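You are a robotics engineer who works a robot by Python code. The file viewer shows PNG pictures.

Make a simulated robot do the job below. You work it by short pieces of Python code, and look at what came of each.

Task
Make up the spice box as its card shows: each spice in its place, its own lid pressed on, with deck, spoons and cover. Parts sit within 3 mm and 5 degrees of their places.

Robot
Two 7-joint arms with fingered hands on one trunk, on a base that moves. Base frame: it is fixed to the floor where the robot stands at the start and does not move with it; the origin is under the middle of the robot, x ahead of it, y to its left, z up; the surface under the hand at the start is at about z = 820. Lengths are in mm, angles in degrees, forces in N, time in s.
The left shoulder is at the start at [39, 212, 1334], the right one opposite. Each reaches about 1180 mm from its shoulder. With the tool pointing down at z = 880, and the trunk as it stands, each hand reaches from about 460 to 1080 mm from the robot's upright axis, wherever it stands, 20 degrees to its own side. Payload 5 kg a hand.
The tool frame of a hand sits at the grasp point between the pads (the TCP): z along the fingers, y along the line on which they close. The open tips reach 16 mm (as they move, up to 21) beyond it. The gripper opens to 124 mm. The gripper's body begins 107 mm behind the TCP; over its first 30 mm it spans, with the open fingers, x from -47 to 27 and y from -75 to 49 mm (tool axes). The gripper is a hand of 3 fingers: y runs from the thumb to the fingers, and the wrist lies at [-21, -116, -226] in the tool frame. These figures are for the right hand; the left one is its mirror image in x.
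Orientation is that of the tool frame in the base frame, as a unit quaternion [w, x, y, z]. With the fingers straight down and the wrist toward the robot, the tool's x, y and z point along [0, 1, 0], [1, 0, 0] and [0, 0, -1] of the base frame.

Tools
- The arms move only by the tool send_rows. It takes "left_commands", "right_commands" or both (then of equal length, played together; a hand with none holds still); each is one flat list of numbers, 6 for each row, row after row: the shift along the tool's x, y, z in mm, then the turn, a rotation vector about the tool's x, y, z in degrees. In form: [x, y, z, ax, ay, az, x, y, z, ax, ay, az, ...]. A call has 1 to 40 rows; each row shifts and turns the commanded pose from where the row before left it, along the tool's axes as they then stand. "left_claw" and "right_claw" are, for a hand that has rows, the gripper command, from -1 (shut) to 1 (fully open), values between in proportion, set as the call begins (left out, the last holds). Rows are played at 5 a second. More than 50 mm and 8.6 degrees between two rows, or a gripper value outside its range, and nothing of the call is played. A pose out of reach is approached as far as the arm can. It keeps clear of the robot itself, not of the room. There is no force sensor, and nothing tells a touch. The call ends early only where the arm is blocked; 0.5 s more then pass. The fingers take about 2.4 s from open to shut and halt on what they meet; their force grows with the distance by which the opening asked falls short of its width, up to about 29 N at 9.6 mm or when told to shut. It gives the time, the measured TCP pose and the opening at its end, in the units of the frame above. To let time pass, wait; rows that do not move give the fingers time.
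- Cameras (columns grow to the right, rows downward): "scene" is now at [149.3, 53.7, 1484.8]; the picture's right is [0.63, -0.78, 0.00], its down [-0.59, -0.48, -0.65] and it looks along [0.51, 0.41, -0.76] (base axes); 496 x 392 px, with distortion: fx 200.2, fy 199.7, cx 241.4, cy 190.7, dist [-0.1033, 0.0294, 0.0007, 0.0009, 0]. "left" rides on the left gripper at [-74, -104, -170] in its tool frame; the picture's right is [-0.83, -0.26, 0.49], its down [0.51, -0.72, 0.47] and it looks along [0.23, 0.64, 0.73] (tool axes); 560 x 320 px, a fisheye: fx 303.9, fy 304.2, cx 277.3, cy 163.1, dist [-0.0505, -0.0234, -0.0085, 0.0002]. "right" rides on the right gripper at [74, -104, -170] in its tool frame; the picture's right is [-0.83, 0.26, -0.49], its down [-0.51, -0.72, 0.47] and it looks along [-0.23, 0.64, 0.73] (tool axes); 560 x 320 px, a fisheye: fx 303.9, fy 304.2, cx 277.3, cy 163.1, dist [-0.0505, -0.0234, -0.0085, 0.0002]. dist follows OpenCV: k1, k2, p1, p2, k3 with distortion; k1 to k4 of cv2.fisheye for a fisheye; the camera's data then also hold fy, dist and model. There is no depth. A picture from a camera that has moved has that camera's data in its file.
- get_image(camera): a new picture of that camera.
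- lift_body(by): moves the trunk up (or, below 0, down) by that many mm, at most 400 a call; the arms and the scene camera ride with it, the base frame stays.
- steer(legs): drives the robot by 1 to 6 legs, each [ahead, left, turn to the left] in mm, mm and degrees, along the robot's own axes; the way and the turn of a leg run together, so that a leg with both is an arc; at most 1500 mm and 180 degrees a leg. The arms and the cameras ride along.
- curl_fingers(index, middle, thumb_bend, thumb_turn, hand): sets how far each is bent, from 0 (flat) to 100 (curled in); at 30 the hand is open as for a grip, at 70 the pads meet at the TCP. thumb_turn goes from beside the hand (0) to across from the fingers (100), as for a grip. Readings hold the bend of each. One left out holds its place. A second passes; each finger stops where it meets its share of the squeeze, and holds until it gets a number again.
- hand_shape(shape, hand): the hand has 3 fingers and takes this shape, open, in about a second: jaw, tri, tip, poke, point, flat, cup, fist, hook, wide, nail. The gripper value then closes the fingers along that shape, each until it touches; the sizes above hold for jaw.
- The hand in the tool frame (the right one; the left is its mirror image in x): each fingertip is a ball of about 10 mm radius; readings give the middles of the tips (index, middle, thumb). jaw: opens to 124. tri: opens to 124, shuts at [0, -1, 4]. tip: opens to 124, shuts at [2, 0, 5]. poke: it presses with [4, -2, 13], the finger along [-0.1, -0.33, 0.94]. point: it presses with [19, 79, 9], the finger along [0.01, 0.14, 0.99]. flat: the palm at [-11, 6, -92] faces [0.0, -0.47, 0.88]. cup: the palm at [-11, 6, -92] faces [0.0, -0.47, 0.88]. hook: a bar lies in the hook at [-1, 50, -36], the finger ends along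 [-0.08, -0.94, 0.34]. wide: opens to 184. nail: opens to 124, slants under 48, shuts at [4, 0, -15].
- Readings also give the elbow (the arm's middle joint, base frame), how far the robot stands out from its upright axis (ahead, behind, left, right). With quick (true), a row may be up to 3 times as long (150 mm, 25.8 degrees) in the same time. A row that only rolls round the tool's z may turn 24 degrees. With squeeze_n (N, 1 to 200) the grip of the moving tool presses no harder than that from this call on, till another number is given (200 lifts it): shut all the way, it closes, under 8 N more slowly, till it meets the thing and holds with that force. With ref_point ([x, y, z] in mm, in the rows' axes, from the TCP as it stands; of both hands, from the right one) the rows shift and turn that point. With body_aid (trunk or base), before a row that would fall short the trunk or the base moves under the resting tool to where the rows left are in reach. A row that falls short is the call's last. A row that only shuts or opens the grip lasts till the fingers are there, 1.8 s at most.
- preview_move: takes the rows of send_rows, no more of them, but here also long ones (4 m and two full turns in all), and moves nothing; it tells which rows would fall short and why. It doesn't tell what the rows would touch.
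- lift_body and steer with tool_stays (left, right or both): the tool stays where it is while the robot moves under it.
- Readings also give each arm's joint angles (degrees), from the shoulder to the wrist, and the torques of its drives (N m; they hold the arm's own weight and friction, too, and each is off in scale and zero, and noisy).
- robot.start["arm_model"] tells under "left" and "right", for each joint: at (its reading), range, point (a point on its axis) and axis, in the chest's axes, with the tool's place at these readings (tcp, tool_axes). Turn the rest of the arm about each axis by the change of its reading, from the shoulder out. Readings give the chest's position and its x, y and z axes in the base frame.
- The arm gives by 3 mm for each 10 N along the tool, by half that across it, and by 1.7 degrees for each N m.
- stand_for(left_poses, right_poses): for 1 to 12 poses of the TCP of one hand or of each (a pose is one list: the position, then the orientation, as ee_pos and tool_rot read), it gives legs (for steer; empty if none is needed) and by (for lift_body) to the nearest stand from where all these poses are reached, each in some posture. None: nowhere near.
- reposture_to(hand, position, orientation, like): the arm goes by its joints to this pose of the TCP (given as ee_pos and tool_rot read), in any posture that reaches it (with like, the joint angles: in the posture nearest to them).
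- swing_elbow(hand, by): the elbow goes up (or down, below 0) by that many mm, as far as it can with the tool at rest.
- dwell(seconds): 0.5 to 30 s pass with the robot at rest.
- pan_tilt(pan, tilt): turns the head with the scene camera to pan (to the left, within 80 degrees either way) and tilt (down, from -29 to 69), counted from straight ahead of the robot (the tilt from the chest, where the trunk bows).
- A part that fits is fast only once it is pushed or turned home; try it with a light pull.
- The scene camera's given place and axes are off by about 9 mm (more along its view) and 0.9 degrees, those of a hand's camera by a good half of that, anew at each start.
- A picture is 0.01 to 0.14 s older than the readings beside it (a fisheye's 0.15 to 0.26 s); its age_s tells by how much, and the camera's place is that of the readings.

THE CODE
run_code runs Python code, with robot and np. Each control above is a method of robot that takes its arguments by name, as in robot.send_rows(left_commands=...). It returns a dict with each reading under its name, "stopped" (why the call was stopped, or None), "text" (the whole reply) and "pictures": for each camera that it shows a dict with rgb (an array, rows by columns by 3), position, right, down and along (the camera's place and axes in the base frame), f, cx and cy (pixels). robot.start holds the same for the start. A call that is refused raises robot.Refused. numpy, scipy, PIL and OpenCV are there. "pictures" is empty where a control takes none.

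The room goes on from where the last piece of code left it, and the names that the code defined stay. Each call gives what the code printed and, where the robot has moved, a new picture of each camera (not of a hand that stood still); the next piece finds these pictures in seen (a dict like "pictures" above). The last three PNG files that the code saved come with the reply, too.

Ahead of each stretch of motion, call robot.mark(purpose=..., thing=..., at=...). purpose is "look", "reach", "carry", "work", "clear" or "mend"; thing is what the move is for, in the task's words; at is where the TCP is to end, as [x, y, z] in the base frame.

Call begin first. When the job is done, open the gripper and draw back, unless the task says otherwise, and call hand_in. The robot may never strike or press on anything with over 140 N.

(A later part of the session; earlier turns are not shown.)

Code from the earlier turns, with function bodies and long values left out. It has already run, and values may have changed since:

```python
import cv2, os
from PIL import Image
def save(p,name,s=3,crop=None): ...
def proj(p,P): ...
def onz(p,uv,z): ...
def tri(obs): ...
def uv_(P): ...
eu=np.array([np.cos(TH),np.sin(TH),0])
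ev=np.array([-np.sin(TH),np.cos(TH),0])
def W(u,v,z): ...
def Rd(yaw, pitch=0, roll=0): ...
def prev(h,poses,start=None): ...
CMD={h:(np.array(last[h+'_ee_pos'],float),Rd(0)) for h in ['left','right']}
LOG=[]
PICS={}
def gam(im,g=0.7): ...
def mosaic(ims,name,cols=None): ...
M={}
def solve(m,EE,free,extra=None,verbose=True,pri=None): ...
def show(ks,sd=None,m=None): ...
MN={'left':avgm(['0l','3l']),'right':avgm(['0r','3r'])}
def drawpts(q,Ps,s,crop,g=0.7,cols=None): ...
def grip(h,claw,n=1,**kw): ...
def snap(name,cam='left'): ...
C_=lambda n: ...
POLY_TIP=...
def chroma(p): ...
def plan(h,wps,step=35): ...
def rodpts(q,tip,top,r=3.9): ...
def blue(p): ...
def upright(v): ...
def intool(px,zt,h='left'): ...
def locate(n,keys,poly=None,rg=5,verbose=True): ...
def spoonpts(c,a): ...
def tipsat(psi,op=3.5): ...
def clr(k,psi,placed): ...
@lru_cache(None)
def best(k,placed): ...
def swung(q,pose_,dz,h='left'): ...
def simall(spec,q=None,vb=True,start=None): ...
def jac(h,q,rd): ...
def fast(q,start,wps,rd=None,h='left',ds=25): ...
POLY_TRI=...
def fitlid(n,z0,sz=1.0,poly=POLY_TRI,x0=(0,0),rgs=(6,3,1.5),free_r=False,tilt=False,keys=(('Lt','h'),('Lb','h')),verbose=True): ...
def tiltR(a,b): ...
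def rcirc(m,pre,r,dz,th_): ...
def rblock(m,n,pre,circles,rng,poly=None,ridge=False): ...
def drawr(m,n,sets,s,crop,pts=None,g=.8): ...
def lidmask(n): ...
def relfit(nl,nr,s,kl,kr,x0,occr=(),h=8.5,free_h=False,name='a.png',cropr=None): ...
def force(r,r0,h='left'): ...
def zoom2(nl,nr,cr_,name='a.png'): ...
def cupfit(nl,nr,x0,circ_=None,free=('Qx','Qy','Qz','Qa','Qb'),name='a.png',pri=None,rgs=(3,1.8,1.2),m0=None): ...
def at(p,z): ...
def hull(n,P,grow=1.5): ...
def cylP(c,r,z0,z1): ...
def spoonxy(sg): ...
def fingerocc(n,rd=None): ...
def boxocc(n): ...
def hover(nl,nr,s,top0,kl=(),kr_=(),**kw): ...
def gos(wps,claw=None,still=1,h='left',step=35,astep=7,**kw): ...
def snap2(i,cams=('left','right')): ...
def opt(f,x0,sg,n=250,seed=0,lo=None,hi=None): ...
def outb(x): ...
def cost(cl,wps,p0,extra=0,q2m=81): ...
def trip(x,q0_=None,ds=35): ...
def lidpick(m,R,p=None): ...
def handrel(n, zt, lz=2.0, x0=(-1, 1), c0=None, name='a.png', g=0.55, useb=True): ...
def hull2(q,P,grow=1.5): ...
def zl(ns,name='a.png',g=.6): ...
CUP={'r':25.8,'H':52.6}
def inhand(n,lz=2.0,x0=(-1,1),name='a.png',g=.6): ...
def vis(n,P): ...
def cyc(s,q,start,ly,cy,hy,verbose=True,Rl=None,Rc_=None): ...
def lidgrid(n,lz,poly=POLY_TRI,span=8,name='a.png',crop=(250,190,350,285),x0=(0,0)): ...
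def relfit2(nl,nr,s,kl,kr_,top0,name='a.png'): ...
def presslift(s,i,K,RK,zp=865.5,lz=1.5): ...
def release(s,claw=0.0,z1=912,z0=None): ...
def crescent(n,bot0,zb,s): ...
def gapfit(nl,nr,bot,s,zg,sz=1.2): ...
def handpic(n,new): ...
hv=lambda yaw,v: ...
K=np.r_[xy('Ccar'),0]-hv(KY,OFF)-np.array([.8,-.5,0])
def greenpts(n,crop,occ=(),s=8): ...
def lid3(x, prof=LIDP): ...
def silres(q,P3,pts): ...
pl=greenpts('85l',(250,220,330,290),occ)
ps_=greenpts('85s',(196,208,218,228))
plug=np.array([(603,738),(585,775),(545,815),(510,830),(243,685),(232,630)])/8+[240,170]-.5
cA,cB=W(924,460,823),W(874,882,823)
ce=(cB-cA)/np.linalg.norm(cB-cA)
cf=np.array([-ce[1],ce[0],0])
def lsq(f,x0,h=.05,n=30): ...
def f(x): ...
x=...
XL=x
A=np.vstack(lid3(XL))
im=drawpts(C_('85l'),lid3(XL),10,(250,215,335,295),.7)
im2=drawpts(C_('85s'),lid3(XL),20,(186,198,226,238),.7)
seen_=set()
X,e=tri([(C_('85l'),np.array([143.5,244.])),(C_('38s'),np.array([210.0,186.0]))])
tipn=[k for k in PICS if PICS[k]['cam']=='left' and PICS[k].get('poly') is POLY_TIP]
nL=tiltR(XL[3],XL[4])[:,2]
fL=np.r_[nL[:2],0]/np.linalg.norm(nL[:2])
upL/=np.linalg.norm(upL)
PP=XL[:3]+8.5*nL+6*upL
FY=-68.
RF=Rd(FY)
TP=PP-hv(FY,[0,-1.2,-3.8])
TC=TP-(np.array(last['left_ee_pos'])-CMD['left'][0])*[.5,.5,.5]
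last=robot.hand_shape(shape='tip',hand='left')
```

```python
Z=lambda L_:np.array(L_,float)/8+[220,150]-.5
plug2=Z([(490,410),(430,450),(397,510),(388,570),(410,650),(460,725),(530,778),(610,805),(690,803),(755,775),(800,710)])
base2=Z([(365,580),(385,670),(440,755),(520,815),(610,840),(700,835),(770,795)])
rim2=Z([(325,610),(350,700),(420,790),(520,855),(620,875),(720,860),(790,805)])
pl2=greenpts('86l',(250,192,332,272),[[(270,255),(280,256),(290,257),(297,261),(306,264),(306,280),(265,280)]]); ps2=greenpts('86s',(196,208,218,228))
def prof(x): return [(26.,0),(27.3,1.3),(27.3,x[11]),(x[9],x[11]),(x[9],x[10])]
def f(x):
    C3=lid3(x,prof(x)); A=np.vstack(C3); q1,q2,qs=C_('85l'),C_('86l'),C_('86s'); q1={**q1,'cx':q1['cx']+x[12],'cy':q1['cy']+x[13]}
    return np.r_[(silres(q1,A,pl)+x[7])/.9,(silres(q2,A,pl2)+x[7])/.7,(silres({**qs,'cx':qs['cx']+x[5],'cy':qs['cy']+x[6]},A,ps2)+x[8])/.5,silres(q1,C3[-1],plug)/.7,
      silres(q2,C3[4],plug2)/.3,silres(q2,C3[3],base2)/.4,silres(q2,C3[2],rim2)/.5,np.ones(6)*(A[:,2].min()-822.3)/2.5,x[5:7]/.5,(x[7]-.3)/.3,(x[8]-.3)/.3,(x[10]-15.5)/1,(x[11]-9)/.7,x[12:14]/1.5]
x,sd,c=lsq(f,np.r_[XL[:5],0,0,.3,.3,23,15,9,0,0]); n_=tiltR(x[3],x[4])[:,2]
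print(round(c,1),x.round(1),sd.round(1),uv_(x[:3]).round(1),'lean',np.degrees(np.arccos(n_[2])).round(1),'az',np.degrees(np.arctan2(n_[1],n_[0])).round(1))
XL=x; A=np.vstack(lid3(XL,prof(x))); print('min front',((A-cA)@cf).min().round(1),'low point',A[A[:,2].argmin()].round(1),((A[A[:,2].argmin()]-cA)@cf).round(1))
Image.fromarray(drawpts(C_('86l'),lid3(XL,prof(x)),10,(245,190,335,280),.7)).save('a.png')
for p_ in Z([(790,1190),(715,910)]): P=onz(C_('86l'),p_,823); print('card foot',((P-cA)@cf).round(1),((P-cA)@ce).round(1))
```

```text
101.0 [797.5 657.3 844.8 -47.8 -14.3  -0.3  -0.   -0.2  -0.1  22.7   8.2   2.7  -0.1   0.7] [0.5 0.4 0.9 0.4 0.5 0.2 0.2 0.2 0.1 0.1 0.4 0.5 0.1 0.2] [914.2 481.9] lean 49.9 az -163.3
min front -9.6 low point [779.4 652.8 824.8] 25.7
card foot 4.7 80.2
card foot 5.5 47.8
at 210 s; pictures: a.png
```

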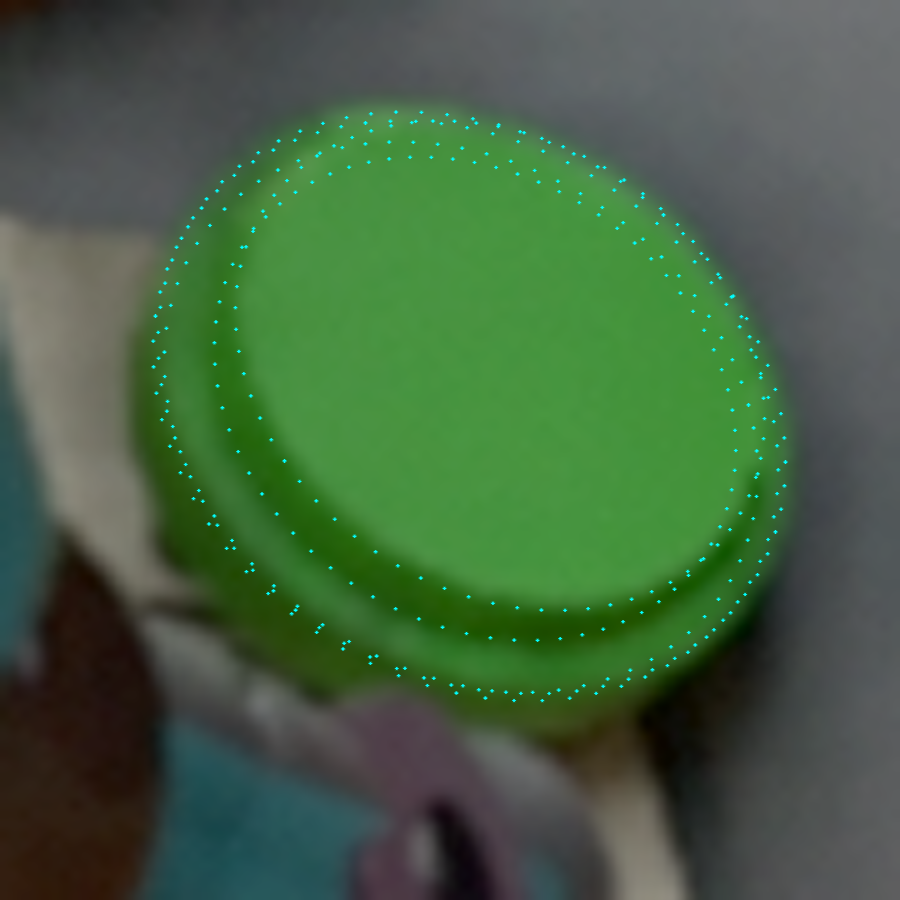

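```python
pl2=Z([(308,640),(315,690),(335,750),(380,805),(440,865),(570,900),(640,912),(700,895),(760,855),(810,795),(830,720),(828,660),(790,565),(740,498),(660,438),(570,405),(490,402),(430,425),(370,480),(325,550)])
pl=np.array([(172,650),(195,580),(240,520),(300,490),(370,475),(440,490),(510,525),(570,580),(610,650),(628,730),(615,800),(580,850),(545,878)])/8+[240,170]-.5
def f(x):
    C3=lid3(x,prof(x)); A=np.vstack(C3); q1,q2,qs=C_('85l'),C_('86l'),C_('86s'); q1={**q1,'cx':q1['cx']+x[12],'cy':q1['cy']+x[13]}
    return np.r_[(silres(q1,A,pl)+x[7])/.5,(silres(q2,A,pl2)+x[7])/.4,(silres({**qs,'cx':qs['cx']+x[5],'cy':qs['cy']+x[6]},A,ps2)+x[8])/.8,silres(q1,C3[-1],plug)/.7,
      silres(q2,C3[4],plug2)/.4,silres(q2,C3[3],base2)/.5,silres(q2,C3[2],rim2)/.6,np.ones(6)*(A[:,2].min()-822.3)/2.5,x[5:7]/.5,(x[7]-.3)/.3,(x[8]-.3)/.3,(x[10]-15.5)/1,(x[11]-9)/.7,x[12:14]/1.5]
x,sd,c=lsq(f,np.r_[802,660,842,-48,-15,0,0,.3,.3,23,15,9,0,0]); n_=tiltR(x[3],x[4])[:,2]
print(round(c,1),x.round(1),sd.round(1),uv_(x[:3]).round(1),'lean',np.degrees(np.arccos(n_[2])).round(1),'az',np.degrees(np.arctan2(n_[1],n_[0])).round(1))
XL=x; A=np.vstack(lid3(XL,prof(x))); LP=A[A[:,2].argmin()]; print('min front',((A-cA)@cf).min().round(1),'low point',LP.round(1),((LP-cA)@cf).round(1),'gap to card',(((A-cA)@cf-6.5)*.866+(A[:,2]-823)*.5).min().round(1))
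Image.fromarray(drawpts(C_('86l'),lid3(XL,prof(x)),10,(245,190,335,280),.7)).save('a.png')
```

```text
50.0 [801.2 659.5 842.2 -47.6 -15.3  -0.2   0.1   0.   -0.2  22.8  14.9   8.8   0.1   0.5] [0.5 0.4 0.9 0.6 0.9 0.2 0.2 0.2 0.1 0.2 0.5 0.5 0.2 0.3] [918.3 483.4] lean 50.0 az -162.2
min front -13.8 low point [783.8 652.9 822.1] 21.5 gap to card 2.0
at 210 s; pictures: a.png
```

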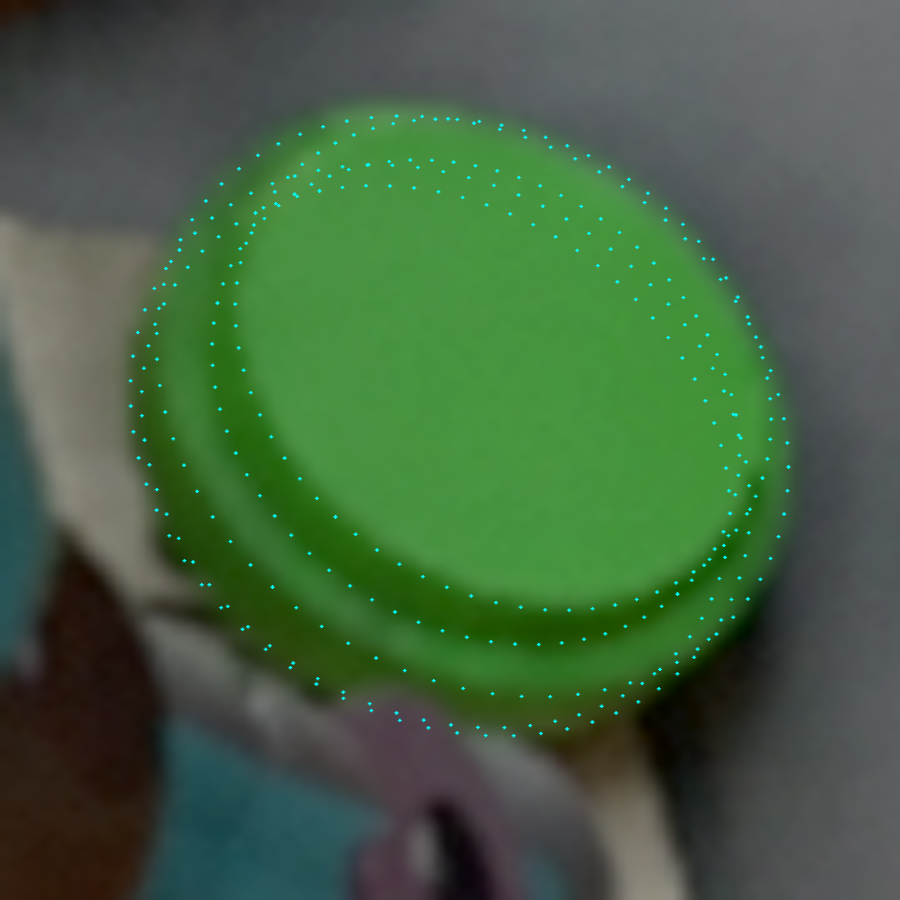

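```python
nL=tiltR(XL[3],XL[4])[:,2]; fL=np.r_[nL[:2],0]/np.linalg.norm(nL[:2]); upL=np.cross(nL,np.cross([0,0,1],nL)); upL/=np.linalg.norm(upL)
PP=XL[:3]+6.5*nL+3.5*upL; FY=-71.; RF=Rd(FY); TP=PP-hv(FY,[0,-.5,-4]); TC=TP+[.4,-.2,-.5]; print(PP.round(1),TC.round(1))
gos([(at(TC,862),RF,9),(TC,RF,5)],still=0); rfree=last
r=grip('left',-1,4,squeeze_n=5); snap2(87,('left',))
save(gam(PICS['87l']['rgb'],.7),'a.png',8,crop=(220,150,350,300))
```

```text
[798.6 658.7 849. ] [799.4 658.7 852.5]
left t 211.8 stop None pos [799.3 657.8 852.4] err [-0.1 -0.9 -0.1] rot [ 0.1 -0.1 -0.1] w 72.9 elbow uvz [ 509.  672. 1214.]
   q [57.5, 62.0, -63.2, 67.5, 115.5, -63.3, -82.9] tips [[-0.2, 46.8, 5.2], [13.8, -4.3, -56.8], [-1.0, -48.5, 3.3]] bend [45.0, 93.0, 47.0, 100.0] base [146.1, 143.7, -0.1] chest [138.7, 143.9, 1373.3]
left t 213.9 stop None pos [798.2 658.5 852.6] err [-1.2 -0.2  0.1] rot [ 0.  -0.1 -0.2] w 48.8 elbow uvz [ 509.  672. 1214.]
   q [57.5, 62.0, -63.1, 67.5, 115.6, -63.3, -83.0] tips [[-1.1, 32.0, 5.3], [12.3, -5.1, -65.9], [0.4, -37.8, 4.5]] bend [55.0, 98.0, 54.0, 100.0] base [146.1, 143.7, -0.1] chest [138.9, 143.9, 1373.3]
at 214 s; pictures: scene, left, a.png
```

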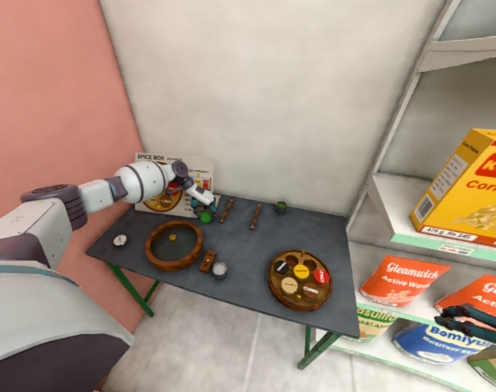

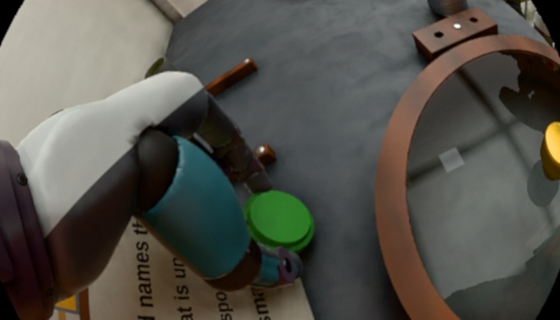

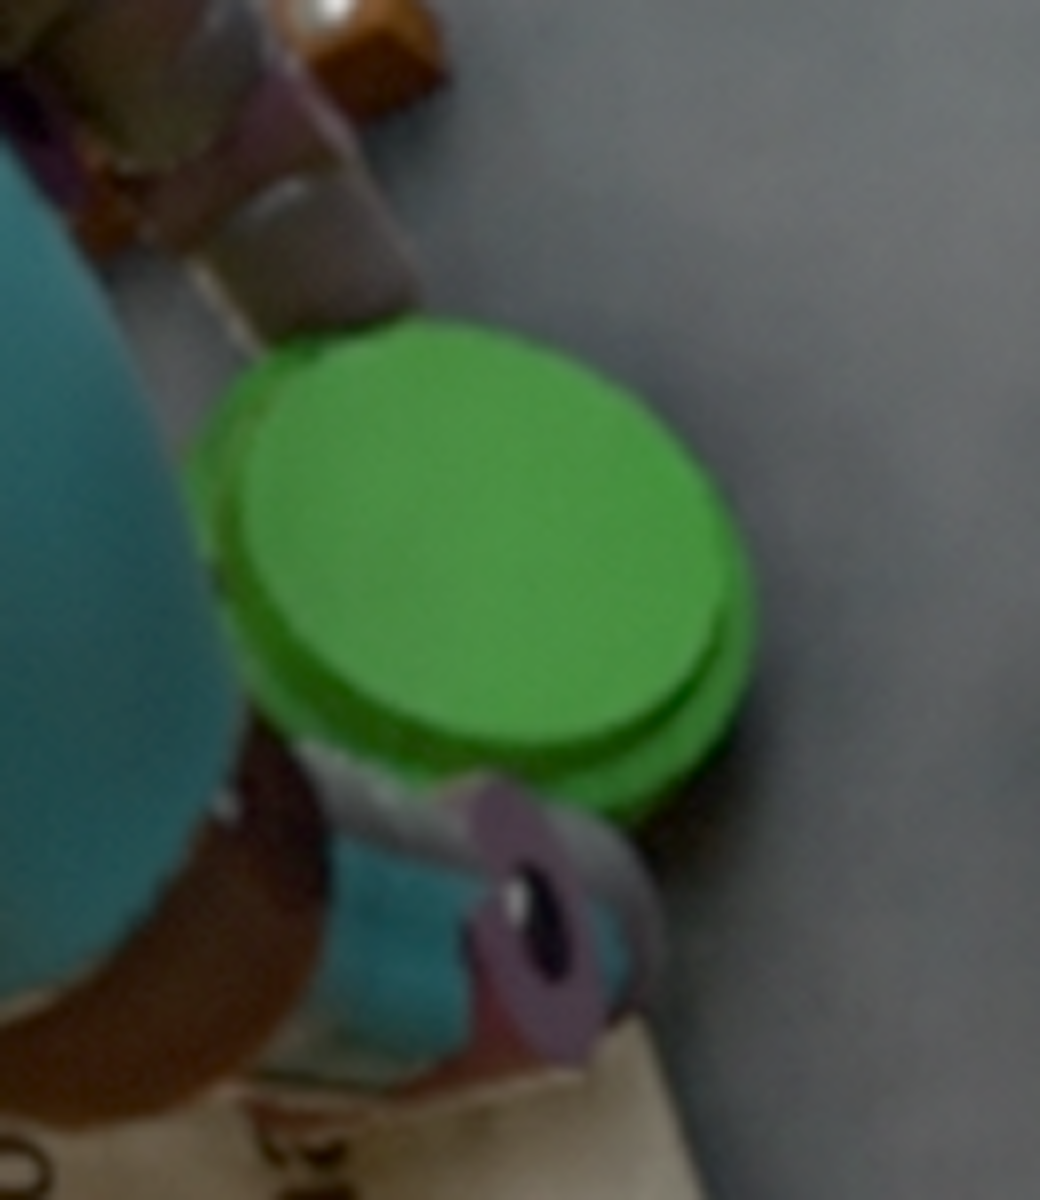

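```python
snap('87s','scene')
mosaic([cv2.resize(gam(PICS[n]['rgb'],.75)[140:240,125:235],None,fx=6,fy=6,interpolation=cv2.INTER_CUBIC) for n in ('85s','86s','87s')],'a.png')
for p_ in Z([(705,1195),(645,1020)]): P=onz(C_('87l'),p_,823); print('card foot',((P-cA)@cf).round(1),((P-cA)@ce).round(1))
def lidpose(n,sil,plugp,x0,rim=None,zt=822.3,name='b.png',crop=(225,170,335,280)):
    PR=[(26.,0),(27.3,1.3),(27.3,8.8),(22.8,8.8),(22.8,15)]; q=C_(n)
    def f(x):
        C3=lid3(x,PR); A=np.vstack(C3)
        return np.r_[silres(q,A,sil)/.4,silres(q,C3[4],plugp)/.4 if len(plugp) else [],silres(q,C3[2],rim)/.5 if rim is not None else [],np.ones(4)*(A[:,2].min()-zt)/3]
    x,sd,c=lsq(f,x0[:5]); n_=tiltR(x[3],x[4])[:,2]; A=np.vstack(lid3(x,PR))
    print(round(c,1),x.round(1),sd.round(1),'lean',np.degrees(np.arccos(n_[2])).round(1),'az',np.degrees(np.arctan2(n_[1],n_[0])).round(1),'low',A[A[:,2].argmin()].round(1))
    p,R=np.array(last['left_ee_pos']),CMD['left'][1]
    for t in np.array(last['left_fingertips'])[[0,2]]:
        d=p+R@t-x[:3]; print('tip s',(d@n_).round(1),'radial',np.linalg.norm(d-(d@n_)*n_).round(1),'dz',(d-(d@n_)*n_)[2].round(1))
    Image.fromarray(drawpts(q,lid3(x,PR),9,crop,.7)).save(name); return x
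X2=lidpose('87l',Z([(190,470),(215,410),(260,365),(440,318),(540,345),(630,410),(710,500),(752,590),(755,670),(720,745),(670,800),(630,825)]),Z([(243,480),(255,570),(300,650),(380,710),(480,742),(580,738),(660,700),(715,630)]),XL)
```

```text
card foot 0.7 82.4
card foot 0.7 63.9
21.6 [802.3 660.9 841.  -43.4 -14.4] [0.5 0.5 0.9 0.8 0.8] lean 45.7 az -161.7 low [783.6 653.9 822.4]
tip s 8.2 radial 33.0 dz 0.5
tip s 8.3 radial 36.8 dz 1.3
at 214 s; pictures: a.png, b.png
```

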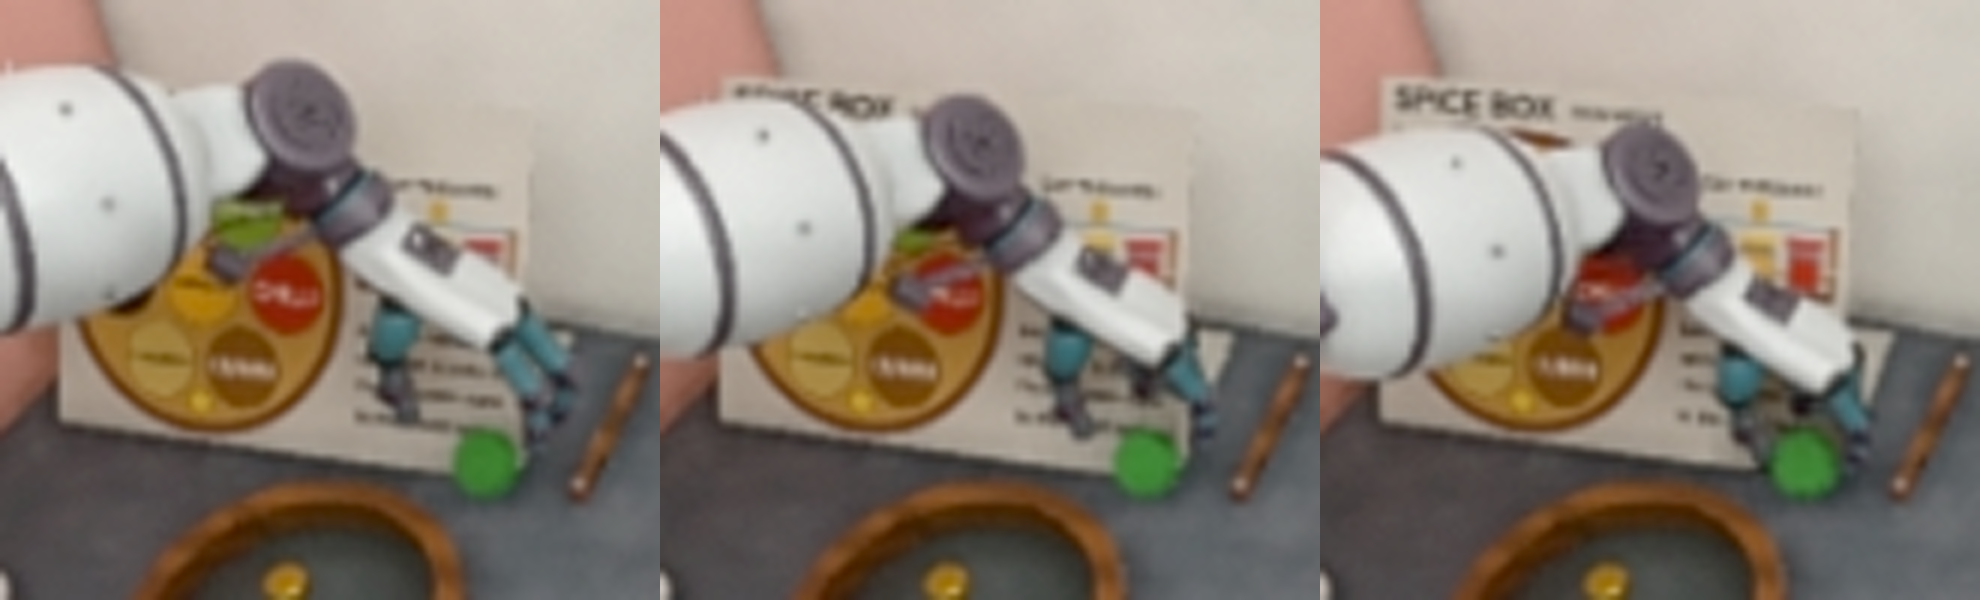

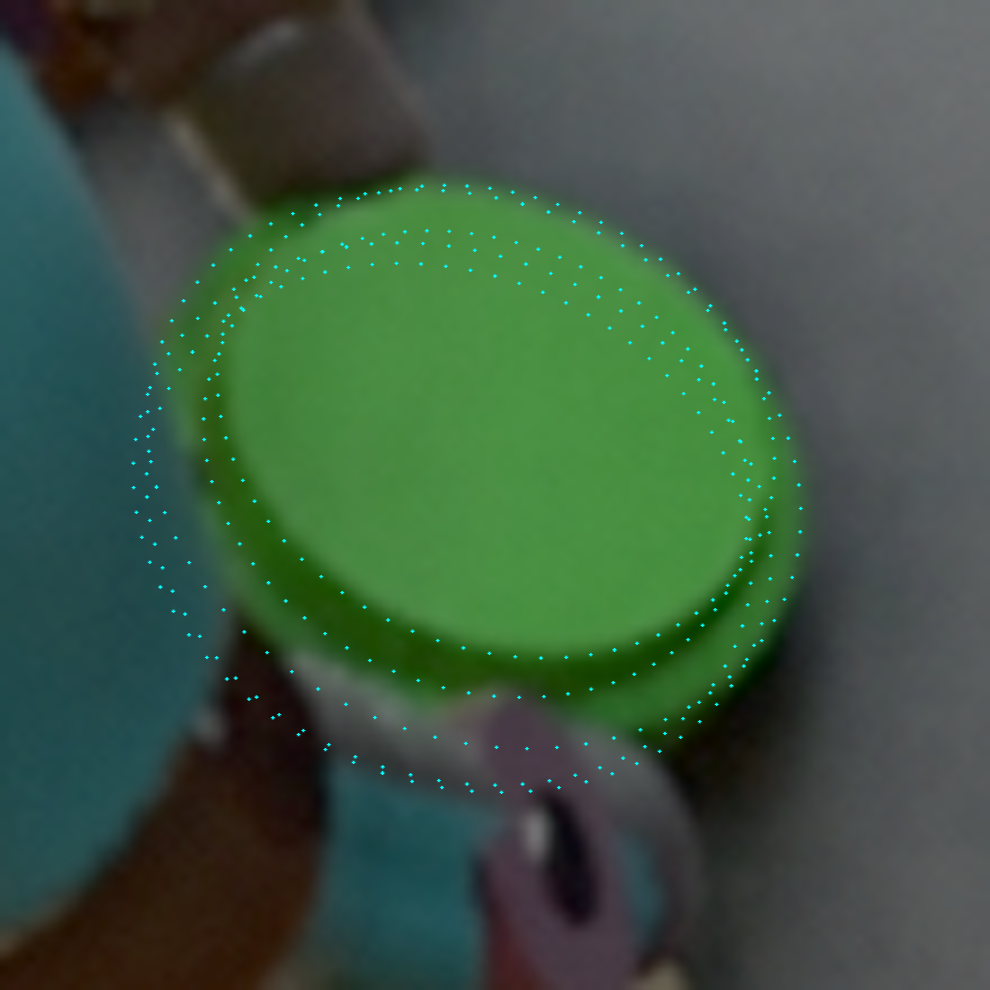

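```python
PT=np.array([-.4,0,4.9])   # pinch point in the tool frame
def pose_at(P,roll,yaw=FY): R=Rd(yaw,0,roll); return (np.asarray(P,float)-R@PT,R)
P0=CMD['left'][0]+RF@PT; print(P0,uv_(P0))
for rl in (40,45,50):
    wps=[pose_at(P0+4*fL+[0,0,6],0)+(4,),pose_at(P0+18*fL+[0,0,18],0)+(10,),pose_at(W(878,440,872),3)+(20,),pose_at(W(852,330,868),rl)+(25,),pose_at(W(850,320,858),rl)+(8,)]
    q,cl,mk=fast(last['left_joint angles'],CMD['left'],wps+[pose_at(W(810,316,832),rl)]); print(rl,q.round(),cl,mk[-1],prev('left',[w[:2] for w in wps])['text'].split('\n')[0])
    p,R=pose_at(W(815,316,836),rl); cam=p+R@MN['left'][0]; print(' cam',uv_(cam).round(),cam[2].round(),'wrist',(p+R@[21,-116,-226]).round())
```

```text
[799.1 658.5 847.6] [916.  482.8]
40 [ 31.  70. -57. 113.  27. -20. -18.] {'jl': 30, 'q2': 73, 'lsh': 164, 'rsh': 561, 'wall': 130, 'tab': 86, 'body': 269} [ 418.  725. 1208.] every row is in reach
 cam [634. 397.] 923.0 wrist [ 571.  541. 1027.]
45 [ 23.  68. -50. 114.  16. -20. -13.] {'jl': 29, 'q2': 73, 'lsh': 147, 'rsh': 560, 'wall': 128, 'tab': 74, 'body': 269} [ 400.  725. 1189.] every row is in reach
 cam [627. 396.] 908.0 wrist [ 556.  536. 1014.]
50 [ 15.  66. -42. 114.   6. -19. -11.] {'jl': 29, 'q2': 74, 'lsh': 119, 'rsh': 560, 'wall': 126, 'tab': 60, 'body': 266} [ 378.  723. 1166.] every row is in reach
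 cam [622. 395.] 892.0 wrist [ 542.  531. 1001.]
at 214 s; pictures: scene
```

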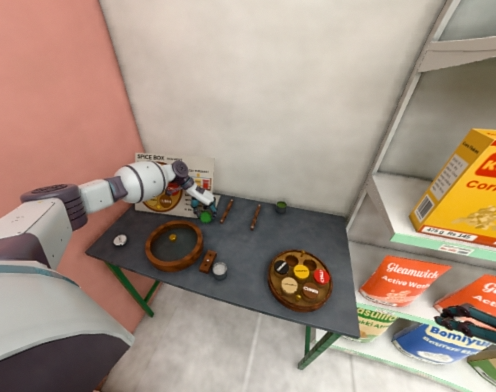

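```python
rl=40; PE=W(850,320,858)
wps=[pose_at(P0+4*fL+[0,0,5],0)+(4,),pose_at(P0+18*fL+[0,0,18],0)+(10,),pose_at(W(878,440,872),3)+(18,),pose_at(W(852,330,867),rl)+(22,),pose_at(PE,rl)+(7,)]
robot.mark(purpose='mend',thing='cardamom lid',at=list(wps[-1][0]))
gos(wps,still=2); snap2(88); snap('88s','scene')
save(gam(PICS['88l']['rgb'],.7),'a.png',6,crop=(220,150,350,300)); save(gam(PICS['88r']['rgb'],.75),'b.png',12,crop=(125,0,215,60))
```

```text
left t 217.4 stop None pos [764.8 484.3 859.7] err [ 0.  -0.5 -2.3] rot [-0.1 -0.4 -0.1] w 48.6 elbow uvz [ 423.  721. 1201.]
   q [36.1, 69.3, -57.5, 110.5, 39.1, -20.4, -27.9] tips [[-1.1, 32.0, 5.3], [12.4, -4.4, -67.5], [0.4, -37.8, 4.5]] bend [55.0, 99.0, 54.0, 100.0] base [146.1, 143.7, -0.1] chest [138.6, 143.9, 1373.6]
at 217 s; pictures: scene, left, a.png, b.png
```

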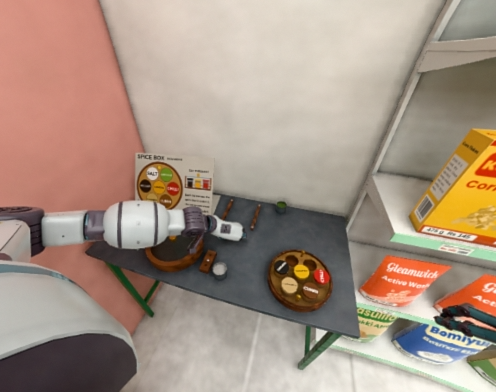

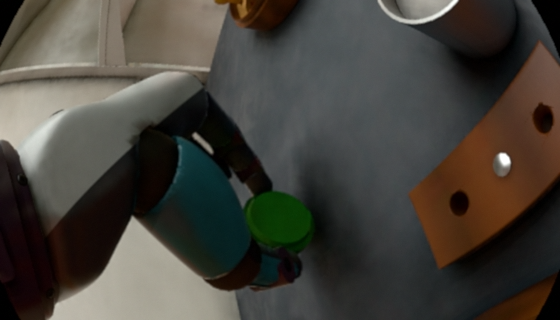

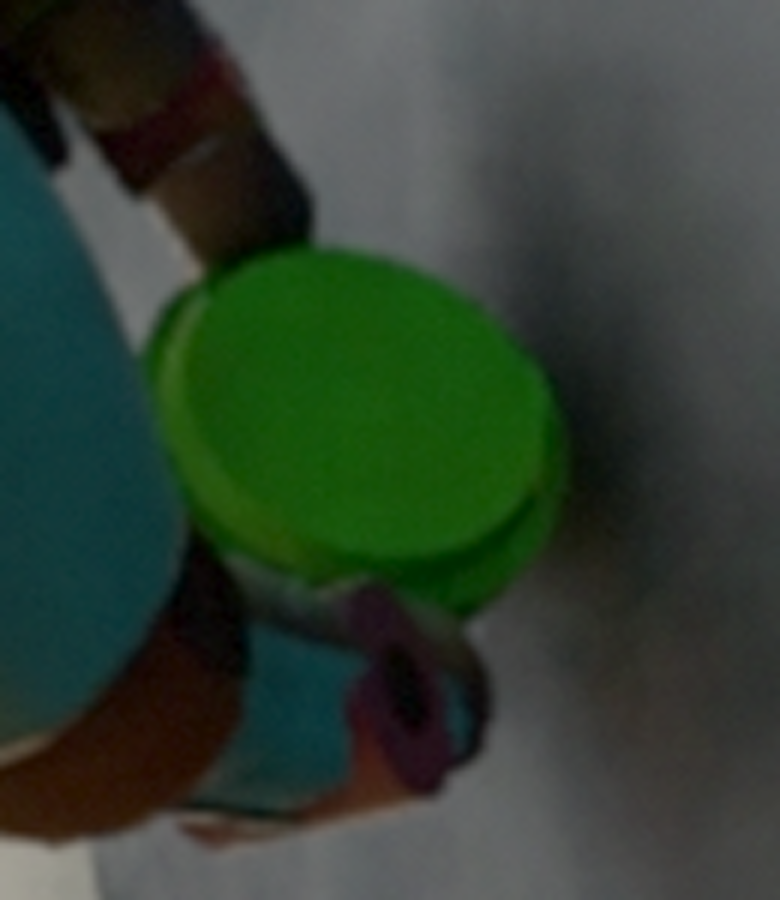

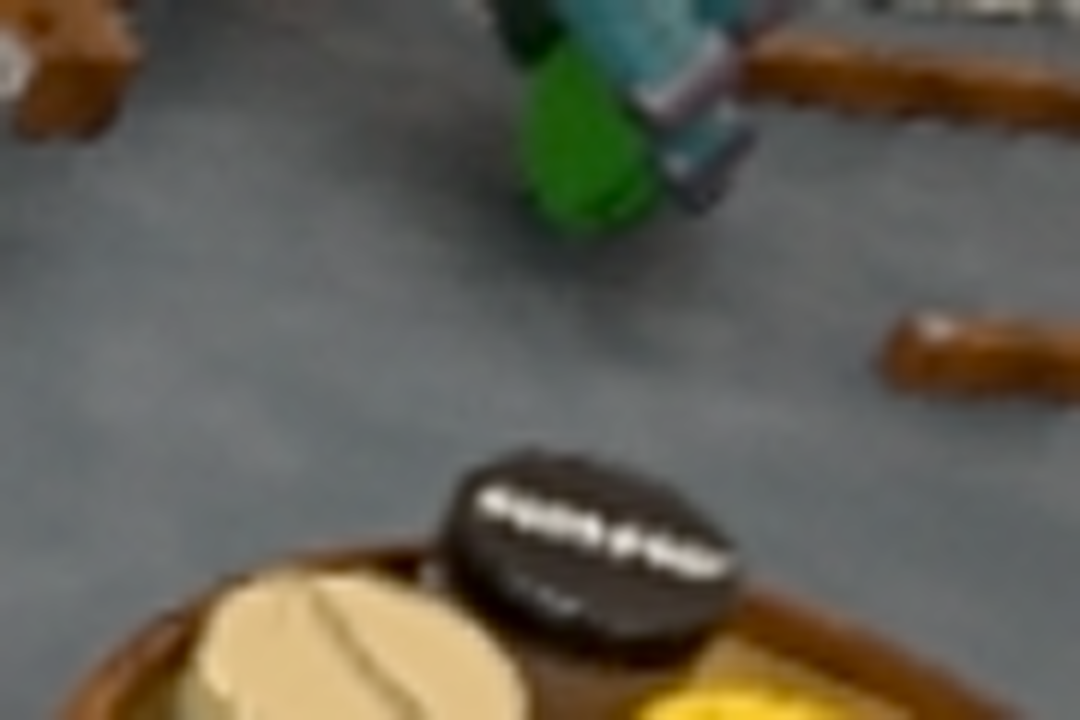

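```python
fH=hv(FY,[0,-1,0]); rfree=last
Pz=lambda f,z:at(PE+f*fH,z)
wps=[pose_at(Pz(0,851),rl)+(4,),pose_at(Pz(3,849.5),rl)+(4,),pose_at(Pz(11,848),rl)+(5,),pose_at(Pz(19,845.5),rl)+(5,),pose_at(Pz(25,842.5),rl)+(5,)]
gos(wps,still=2); print(force(last,rfree)); snap2(89)
save(gam(PICS['89l']['rgb'],.7),'a.png',6,crop=(220,150,350,300)); save(gam(PICS['89r']['rgb'],.75),'b.png',12,crop=(125,0,215,60))
```

```text
left t 219.7 stop None pos [742.1 474.4 844.9] err [ 1.  -2.3 -1.6] rot [-0.1 -0.4 -0.1] w 44.7 elbow uvz [ 409.  724. 1195.]
   q [30.6, 69.1, -54.3, 112.3, 32.6, -20.5, -23.5] tips [[-0.7, 29.8, 4.9], [12.1, -3.1, -68.6], [-0.9, -33.7, 2.8]] bend [56.0, 100.0, 55.0, 100.0] base [146.1, 143.7, -0.1] chest [138.6, 144.0, 1373.6]
(array([1.1, 1.7, 1.2]), array([ 0.3, -0. , -0.3,  0.1, -0.2, -0.6, -0.1]))
at 220 s; pictures: scene, left, a.png, b.png
```

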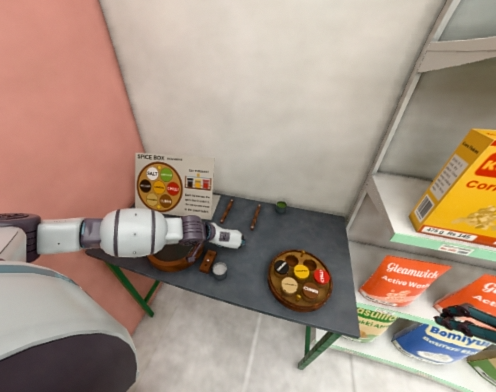

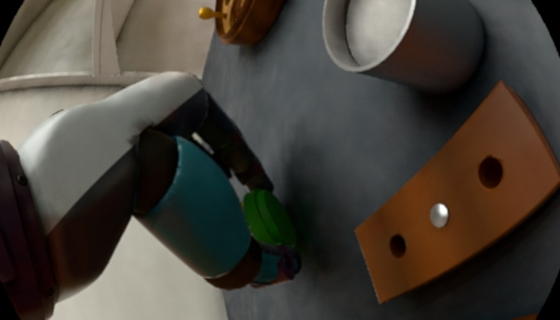

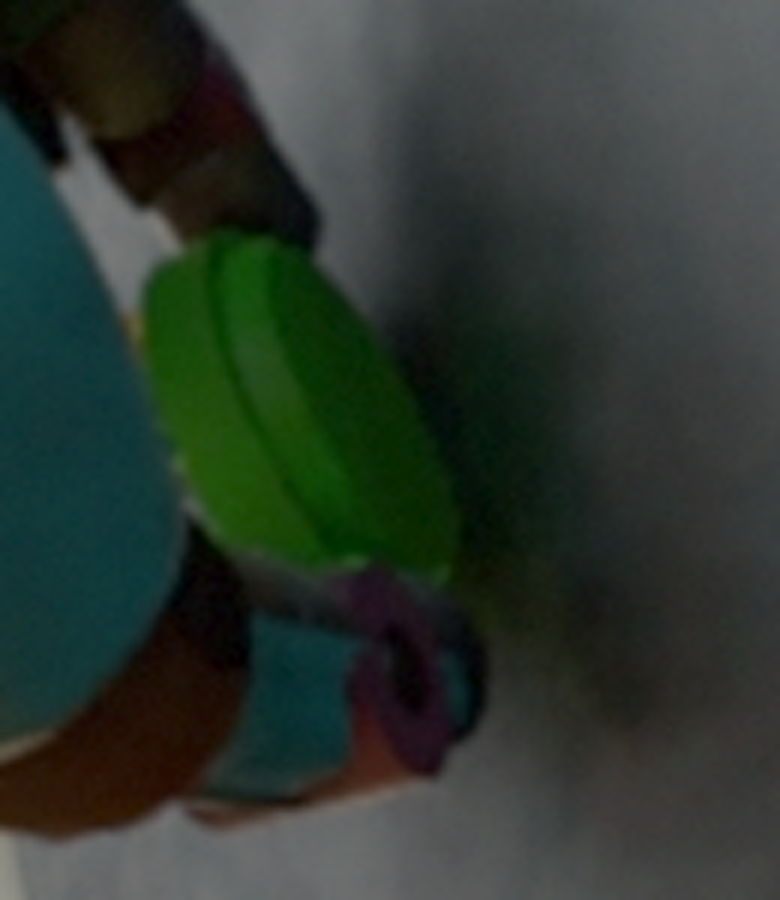

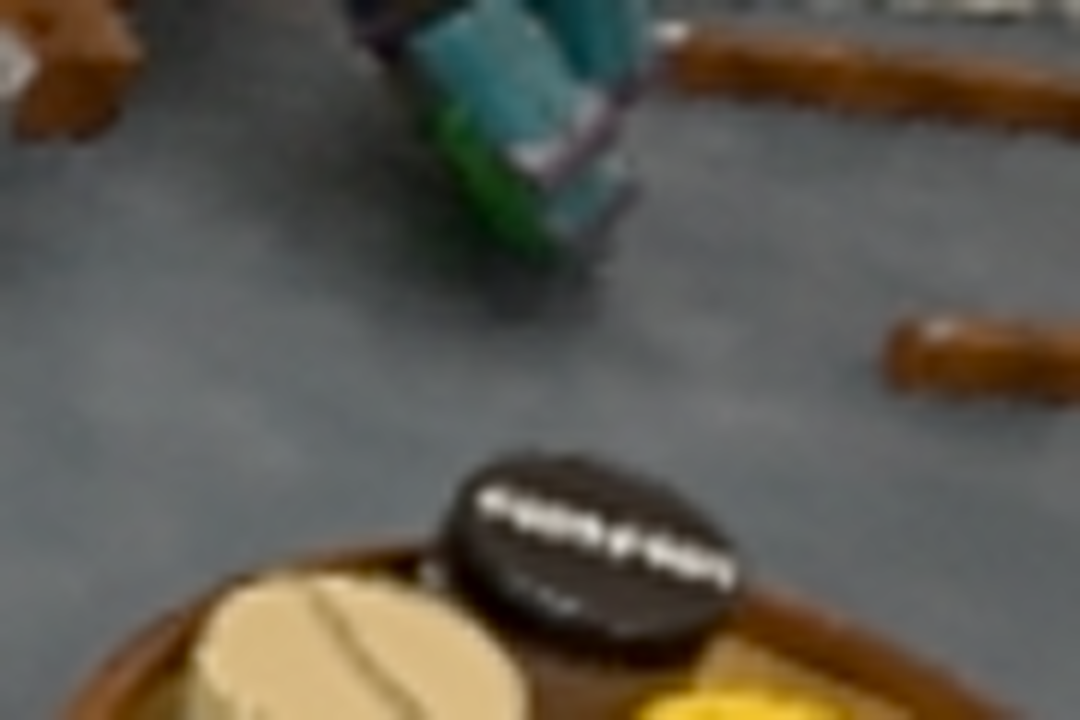

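```python
gos([pose_at(Pz(29,839.5),rl)+(5,),pose_at(Pz(32,836.5),rl)+(5,)],still=0)
robot.mark(purpose='clear',thing='cardamom lid',at=list(Pz(32,890)))
gos([pose_at(Pz(32,836.5),rl)],claw=.2,still=2)
snap2(90)
save(gam(PICS['90l']['rgb'],.7),'a.png',6,crop=(220,150,350,300)); save(gam(PICS['90r']['rgb'],.75),'b.png',12,crop=(125,0,215,60))
```

```text
left t 220.5 stop None pos [733.7 473.  840.8] err [-0.8 -1.4  0.3] rot [-0.1 -0.4 -0.1] w 44.1 elbow uvz [ 404.  724. 1191.]
   q [28.8, 69.0, -53.4, 112.7, 30.7, -20.3, -22.3] tips [[-0.7, 29.8, 4.9], [12.1, -3.1, -68.6], [-0.9, -33.7, 2.8]] bend [56.0, 100.0, 55.0, 100.0] base [146.1, 143.7, -0.1] chest [138.7, 143.9, 1373.6]
left t 222.5 stop None pos [733.9 473.2 840.8] err [-0.6 -1.2  0.3] rot [-0.1 -0.4 -0.1] w 74.7 elbow uvz [ 404.  724. 1191.]
   q [28.9, 69.0, -53.4, 112.7, 30.8, -20.3, -22.3] tips [[0.3, 47.8, 5.1], [12.2, -3.7, -57.0], [0.5, -47.8, 4.0]] bend [45.0, 93.0, 46.0, 100.0] base [146.1, 143.7, -0.1] chest [138.7, 144.0, 1373.6]
at 223 s; pictures: scene, left, a.png, b.png
```

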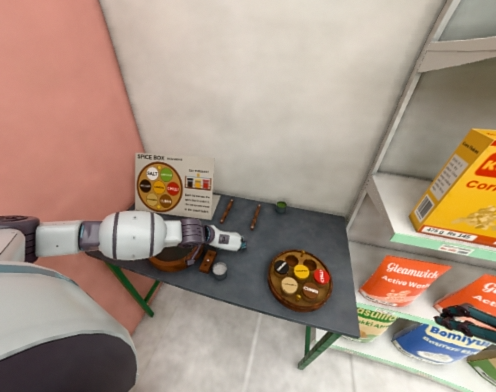

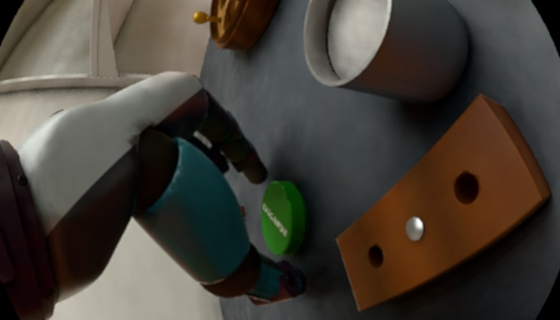

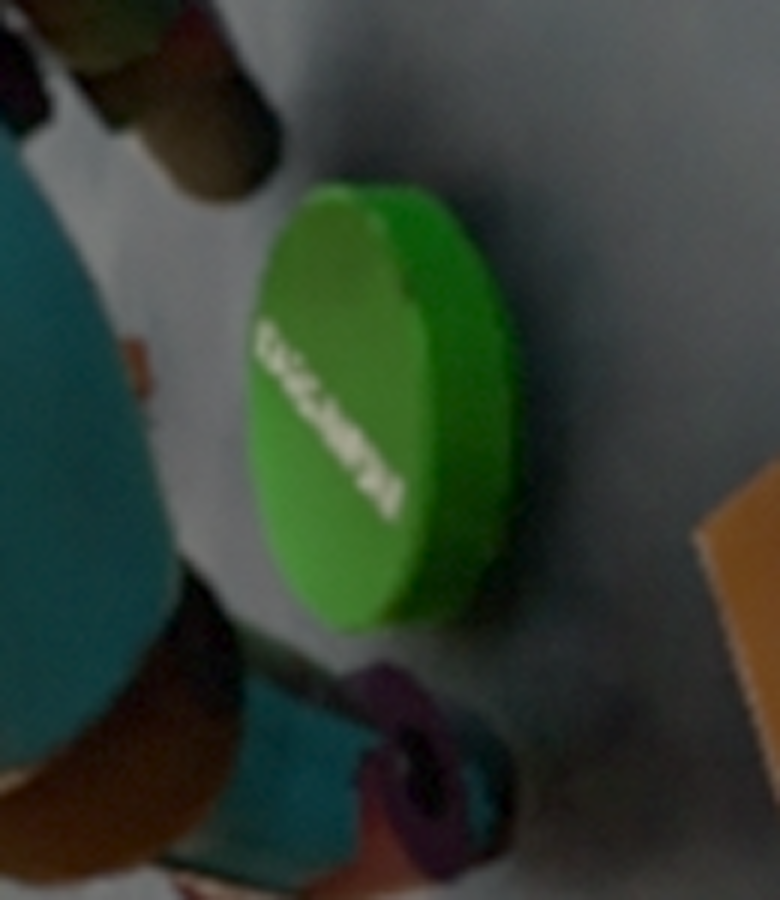

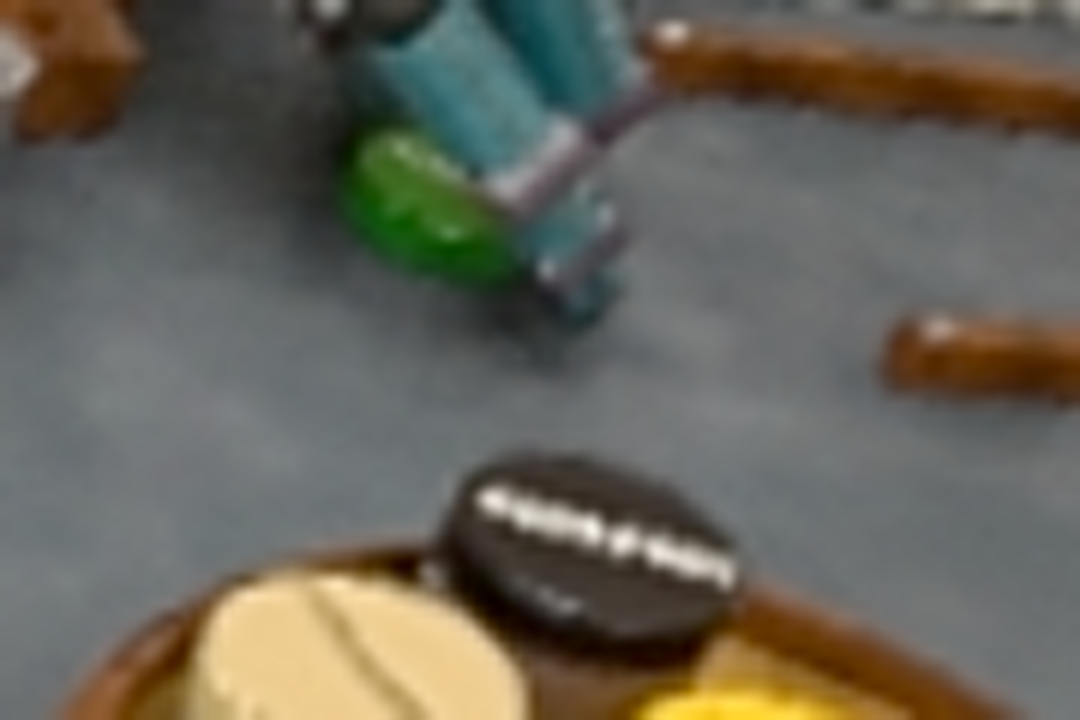

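```python
m=dict(M); m.update(Qx=722.,Qy=468.,Qz=838.2,Qa=0.,Qb=0.)
c0=onz(C_('90l'),np.array([220+338/6-.5,150+408/6-.5]),838.2); m['Qx'],m['Qy']=c0[:2]; print(c0)
PICS['90r']['occ']=[]; M['Lcarx'],M['Lcary']=c0[:2]
ROLL=8.; KY=-71.3; RK=Rd(KY,0,ROLL); K=K+hv(KY,[-.5,-.2,0]); print(K)
p0=CMD['left'][0]
wps=[(at(p0+2*eu,856),Rd(FY,0,38),12),(at(p0+25*eu-20*ev,890),Rd(FY,0,30),25),(at(K-80*eu+30*ev,906),RK,38),(at(K-20*eu+5*ev,902),RK,28),(at(K,894),RK,14),(at(K,863.5),RK,10)]
print(fast(last['left_joint angles'],CMD['left'],wps)[:2], prev('left',[w[:2] for w in wps])['text'].split('\n')[0])
robot.mark(purpose='reach',thing='cardamom cup',at=list(at(K,863.5)))
gos(wps[:-1]+[(at(K,886),RK,8)],still=2); snap2(91)
def cupin(n,zt,poly,name='a.png',x0=(0,0),crop=(230,160,360,290)):
    hn=n+'h'; p=handpic(n,hn); p['poly']=poly; p['occ']=[]; m=dict(M)
    for i in range(6): m[hn+'e'+str(i)]=0.
    m.update(Kx=x0[0],Ky=x0[1],Kz=M['Cz']-zt,Ka=0.,Kb=0.); KC=[(M['Cr'],0,'ridge')]
    for rg in (5,2.5,1.3):
        f,p2=rblock(m,hn,'K',KC,rg); sd=solve(m,{},['Kx','Ky'],[f],verbose=False)
    show(['Kx','Ky'],sd,m); print(len(p2),np.std(f(m)).round(2)); Image.fromarray(drawr(m,hn,[('K',KC+[(CUP['r'],-43.5,0)])],7,crop,p2,g=.7)).save(name); return m
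m=cupin('91l',last['left_ee_pos'][2]+.8,POLY_TRI); save(gam(PICS['91r']['rgb'],.75),'b.png',5,crop=(100,0,360,150))
```

```text
[729.3 475.  838.2]
[1027.4  358.7    0. ]
(array([ 70.3,  27.2, -62.9,  46. ,  94.5, -57.3, -70.8]), {'jl': 30, 'q2': 70, 'lsh': 150, 'rsh': 396, 'wall': 132, 'tab': 75, 'body': 204}) every row is in reach
left t 226.4 stop None pos [1026.6  357.4  886. ] err [-0.8 -1.3  0. ] rot [ 0.  -0.3 -0.1] w 74.6 elbow uvz [ 654.  434. 1175.]
   q [70.3, 28.5, -61.0, 49.5, 92.2, -58.7, -68.3] tips [[0.3, 47.8, 5.1], [12.2, -3.7, -57.0], [-0.4, -48.1, 3.7]] bend [45.0, 93.0, 46.0, 100.0] base [146.1, 143.7, -0.1] chest [138.7, 144.1, 1373.4]
Kx=-0.63±0.09  Ky=0.50±0.09
73 0.3
at 226 s; pictures: scene, left, a.png, b.png
```

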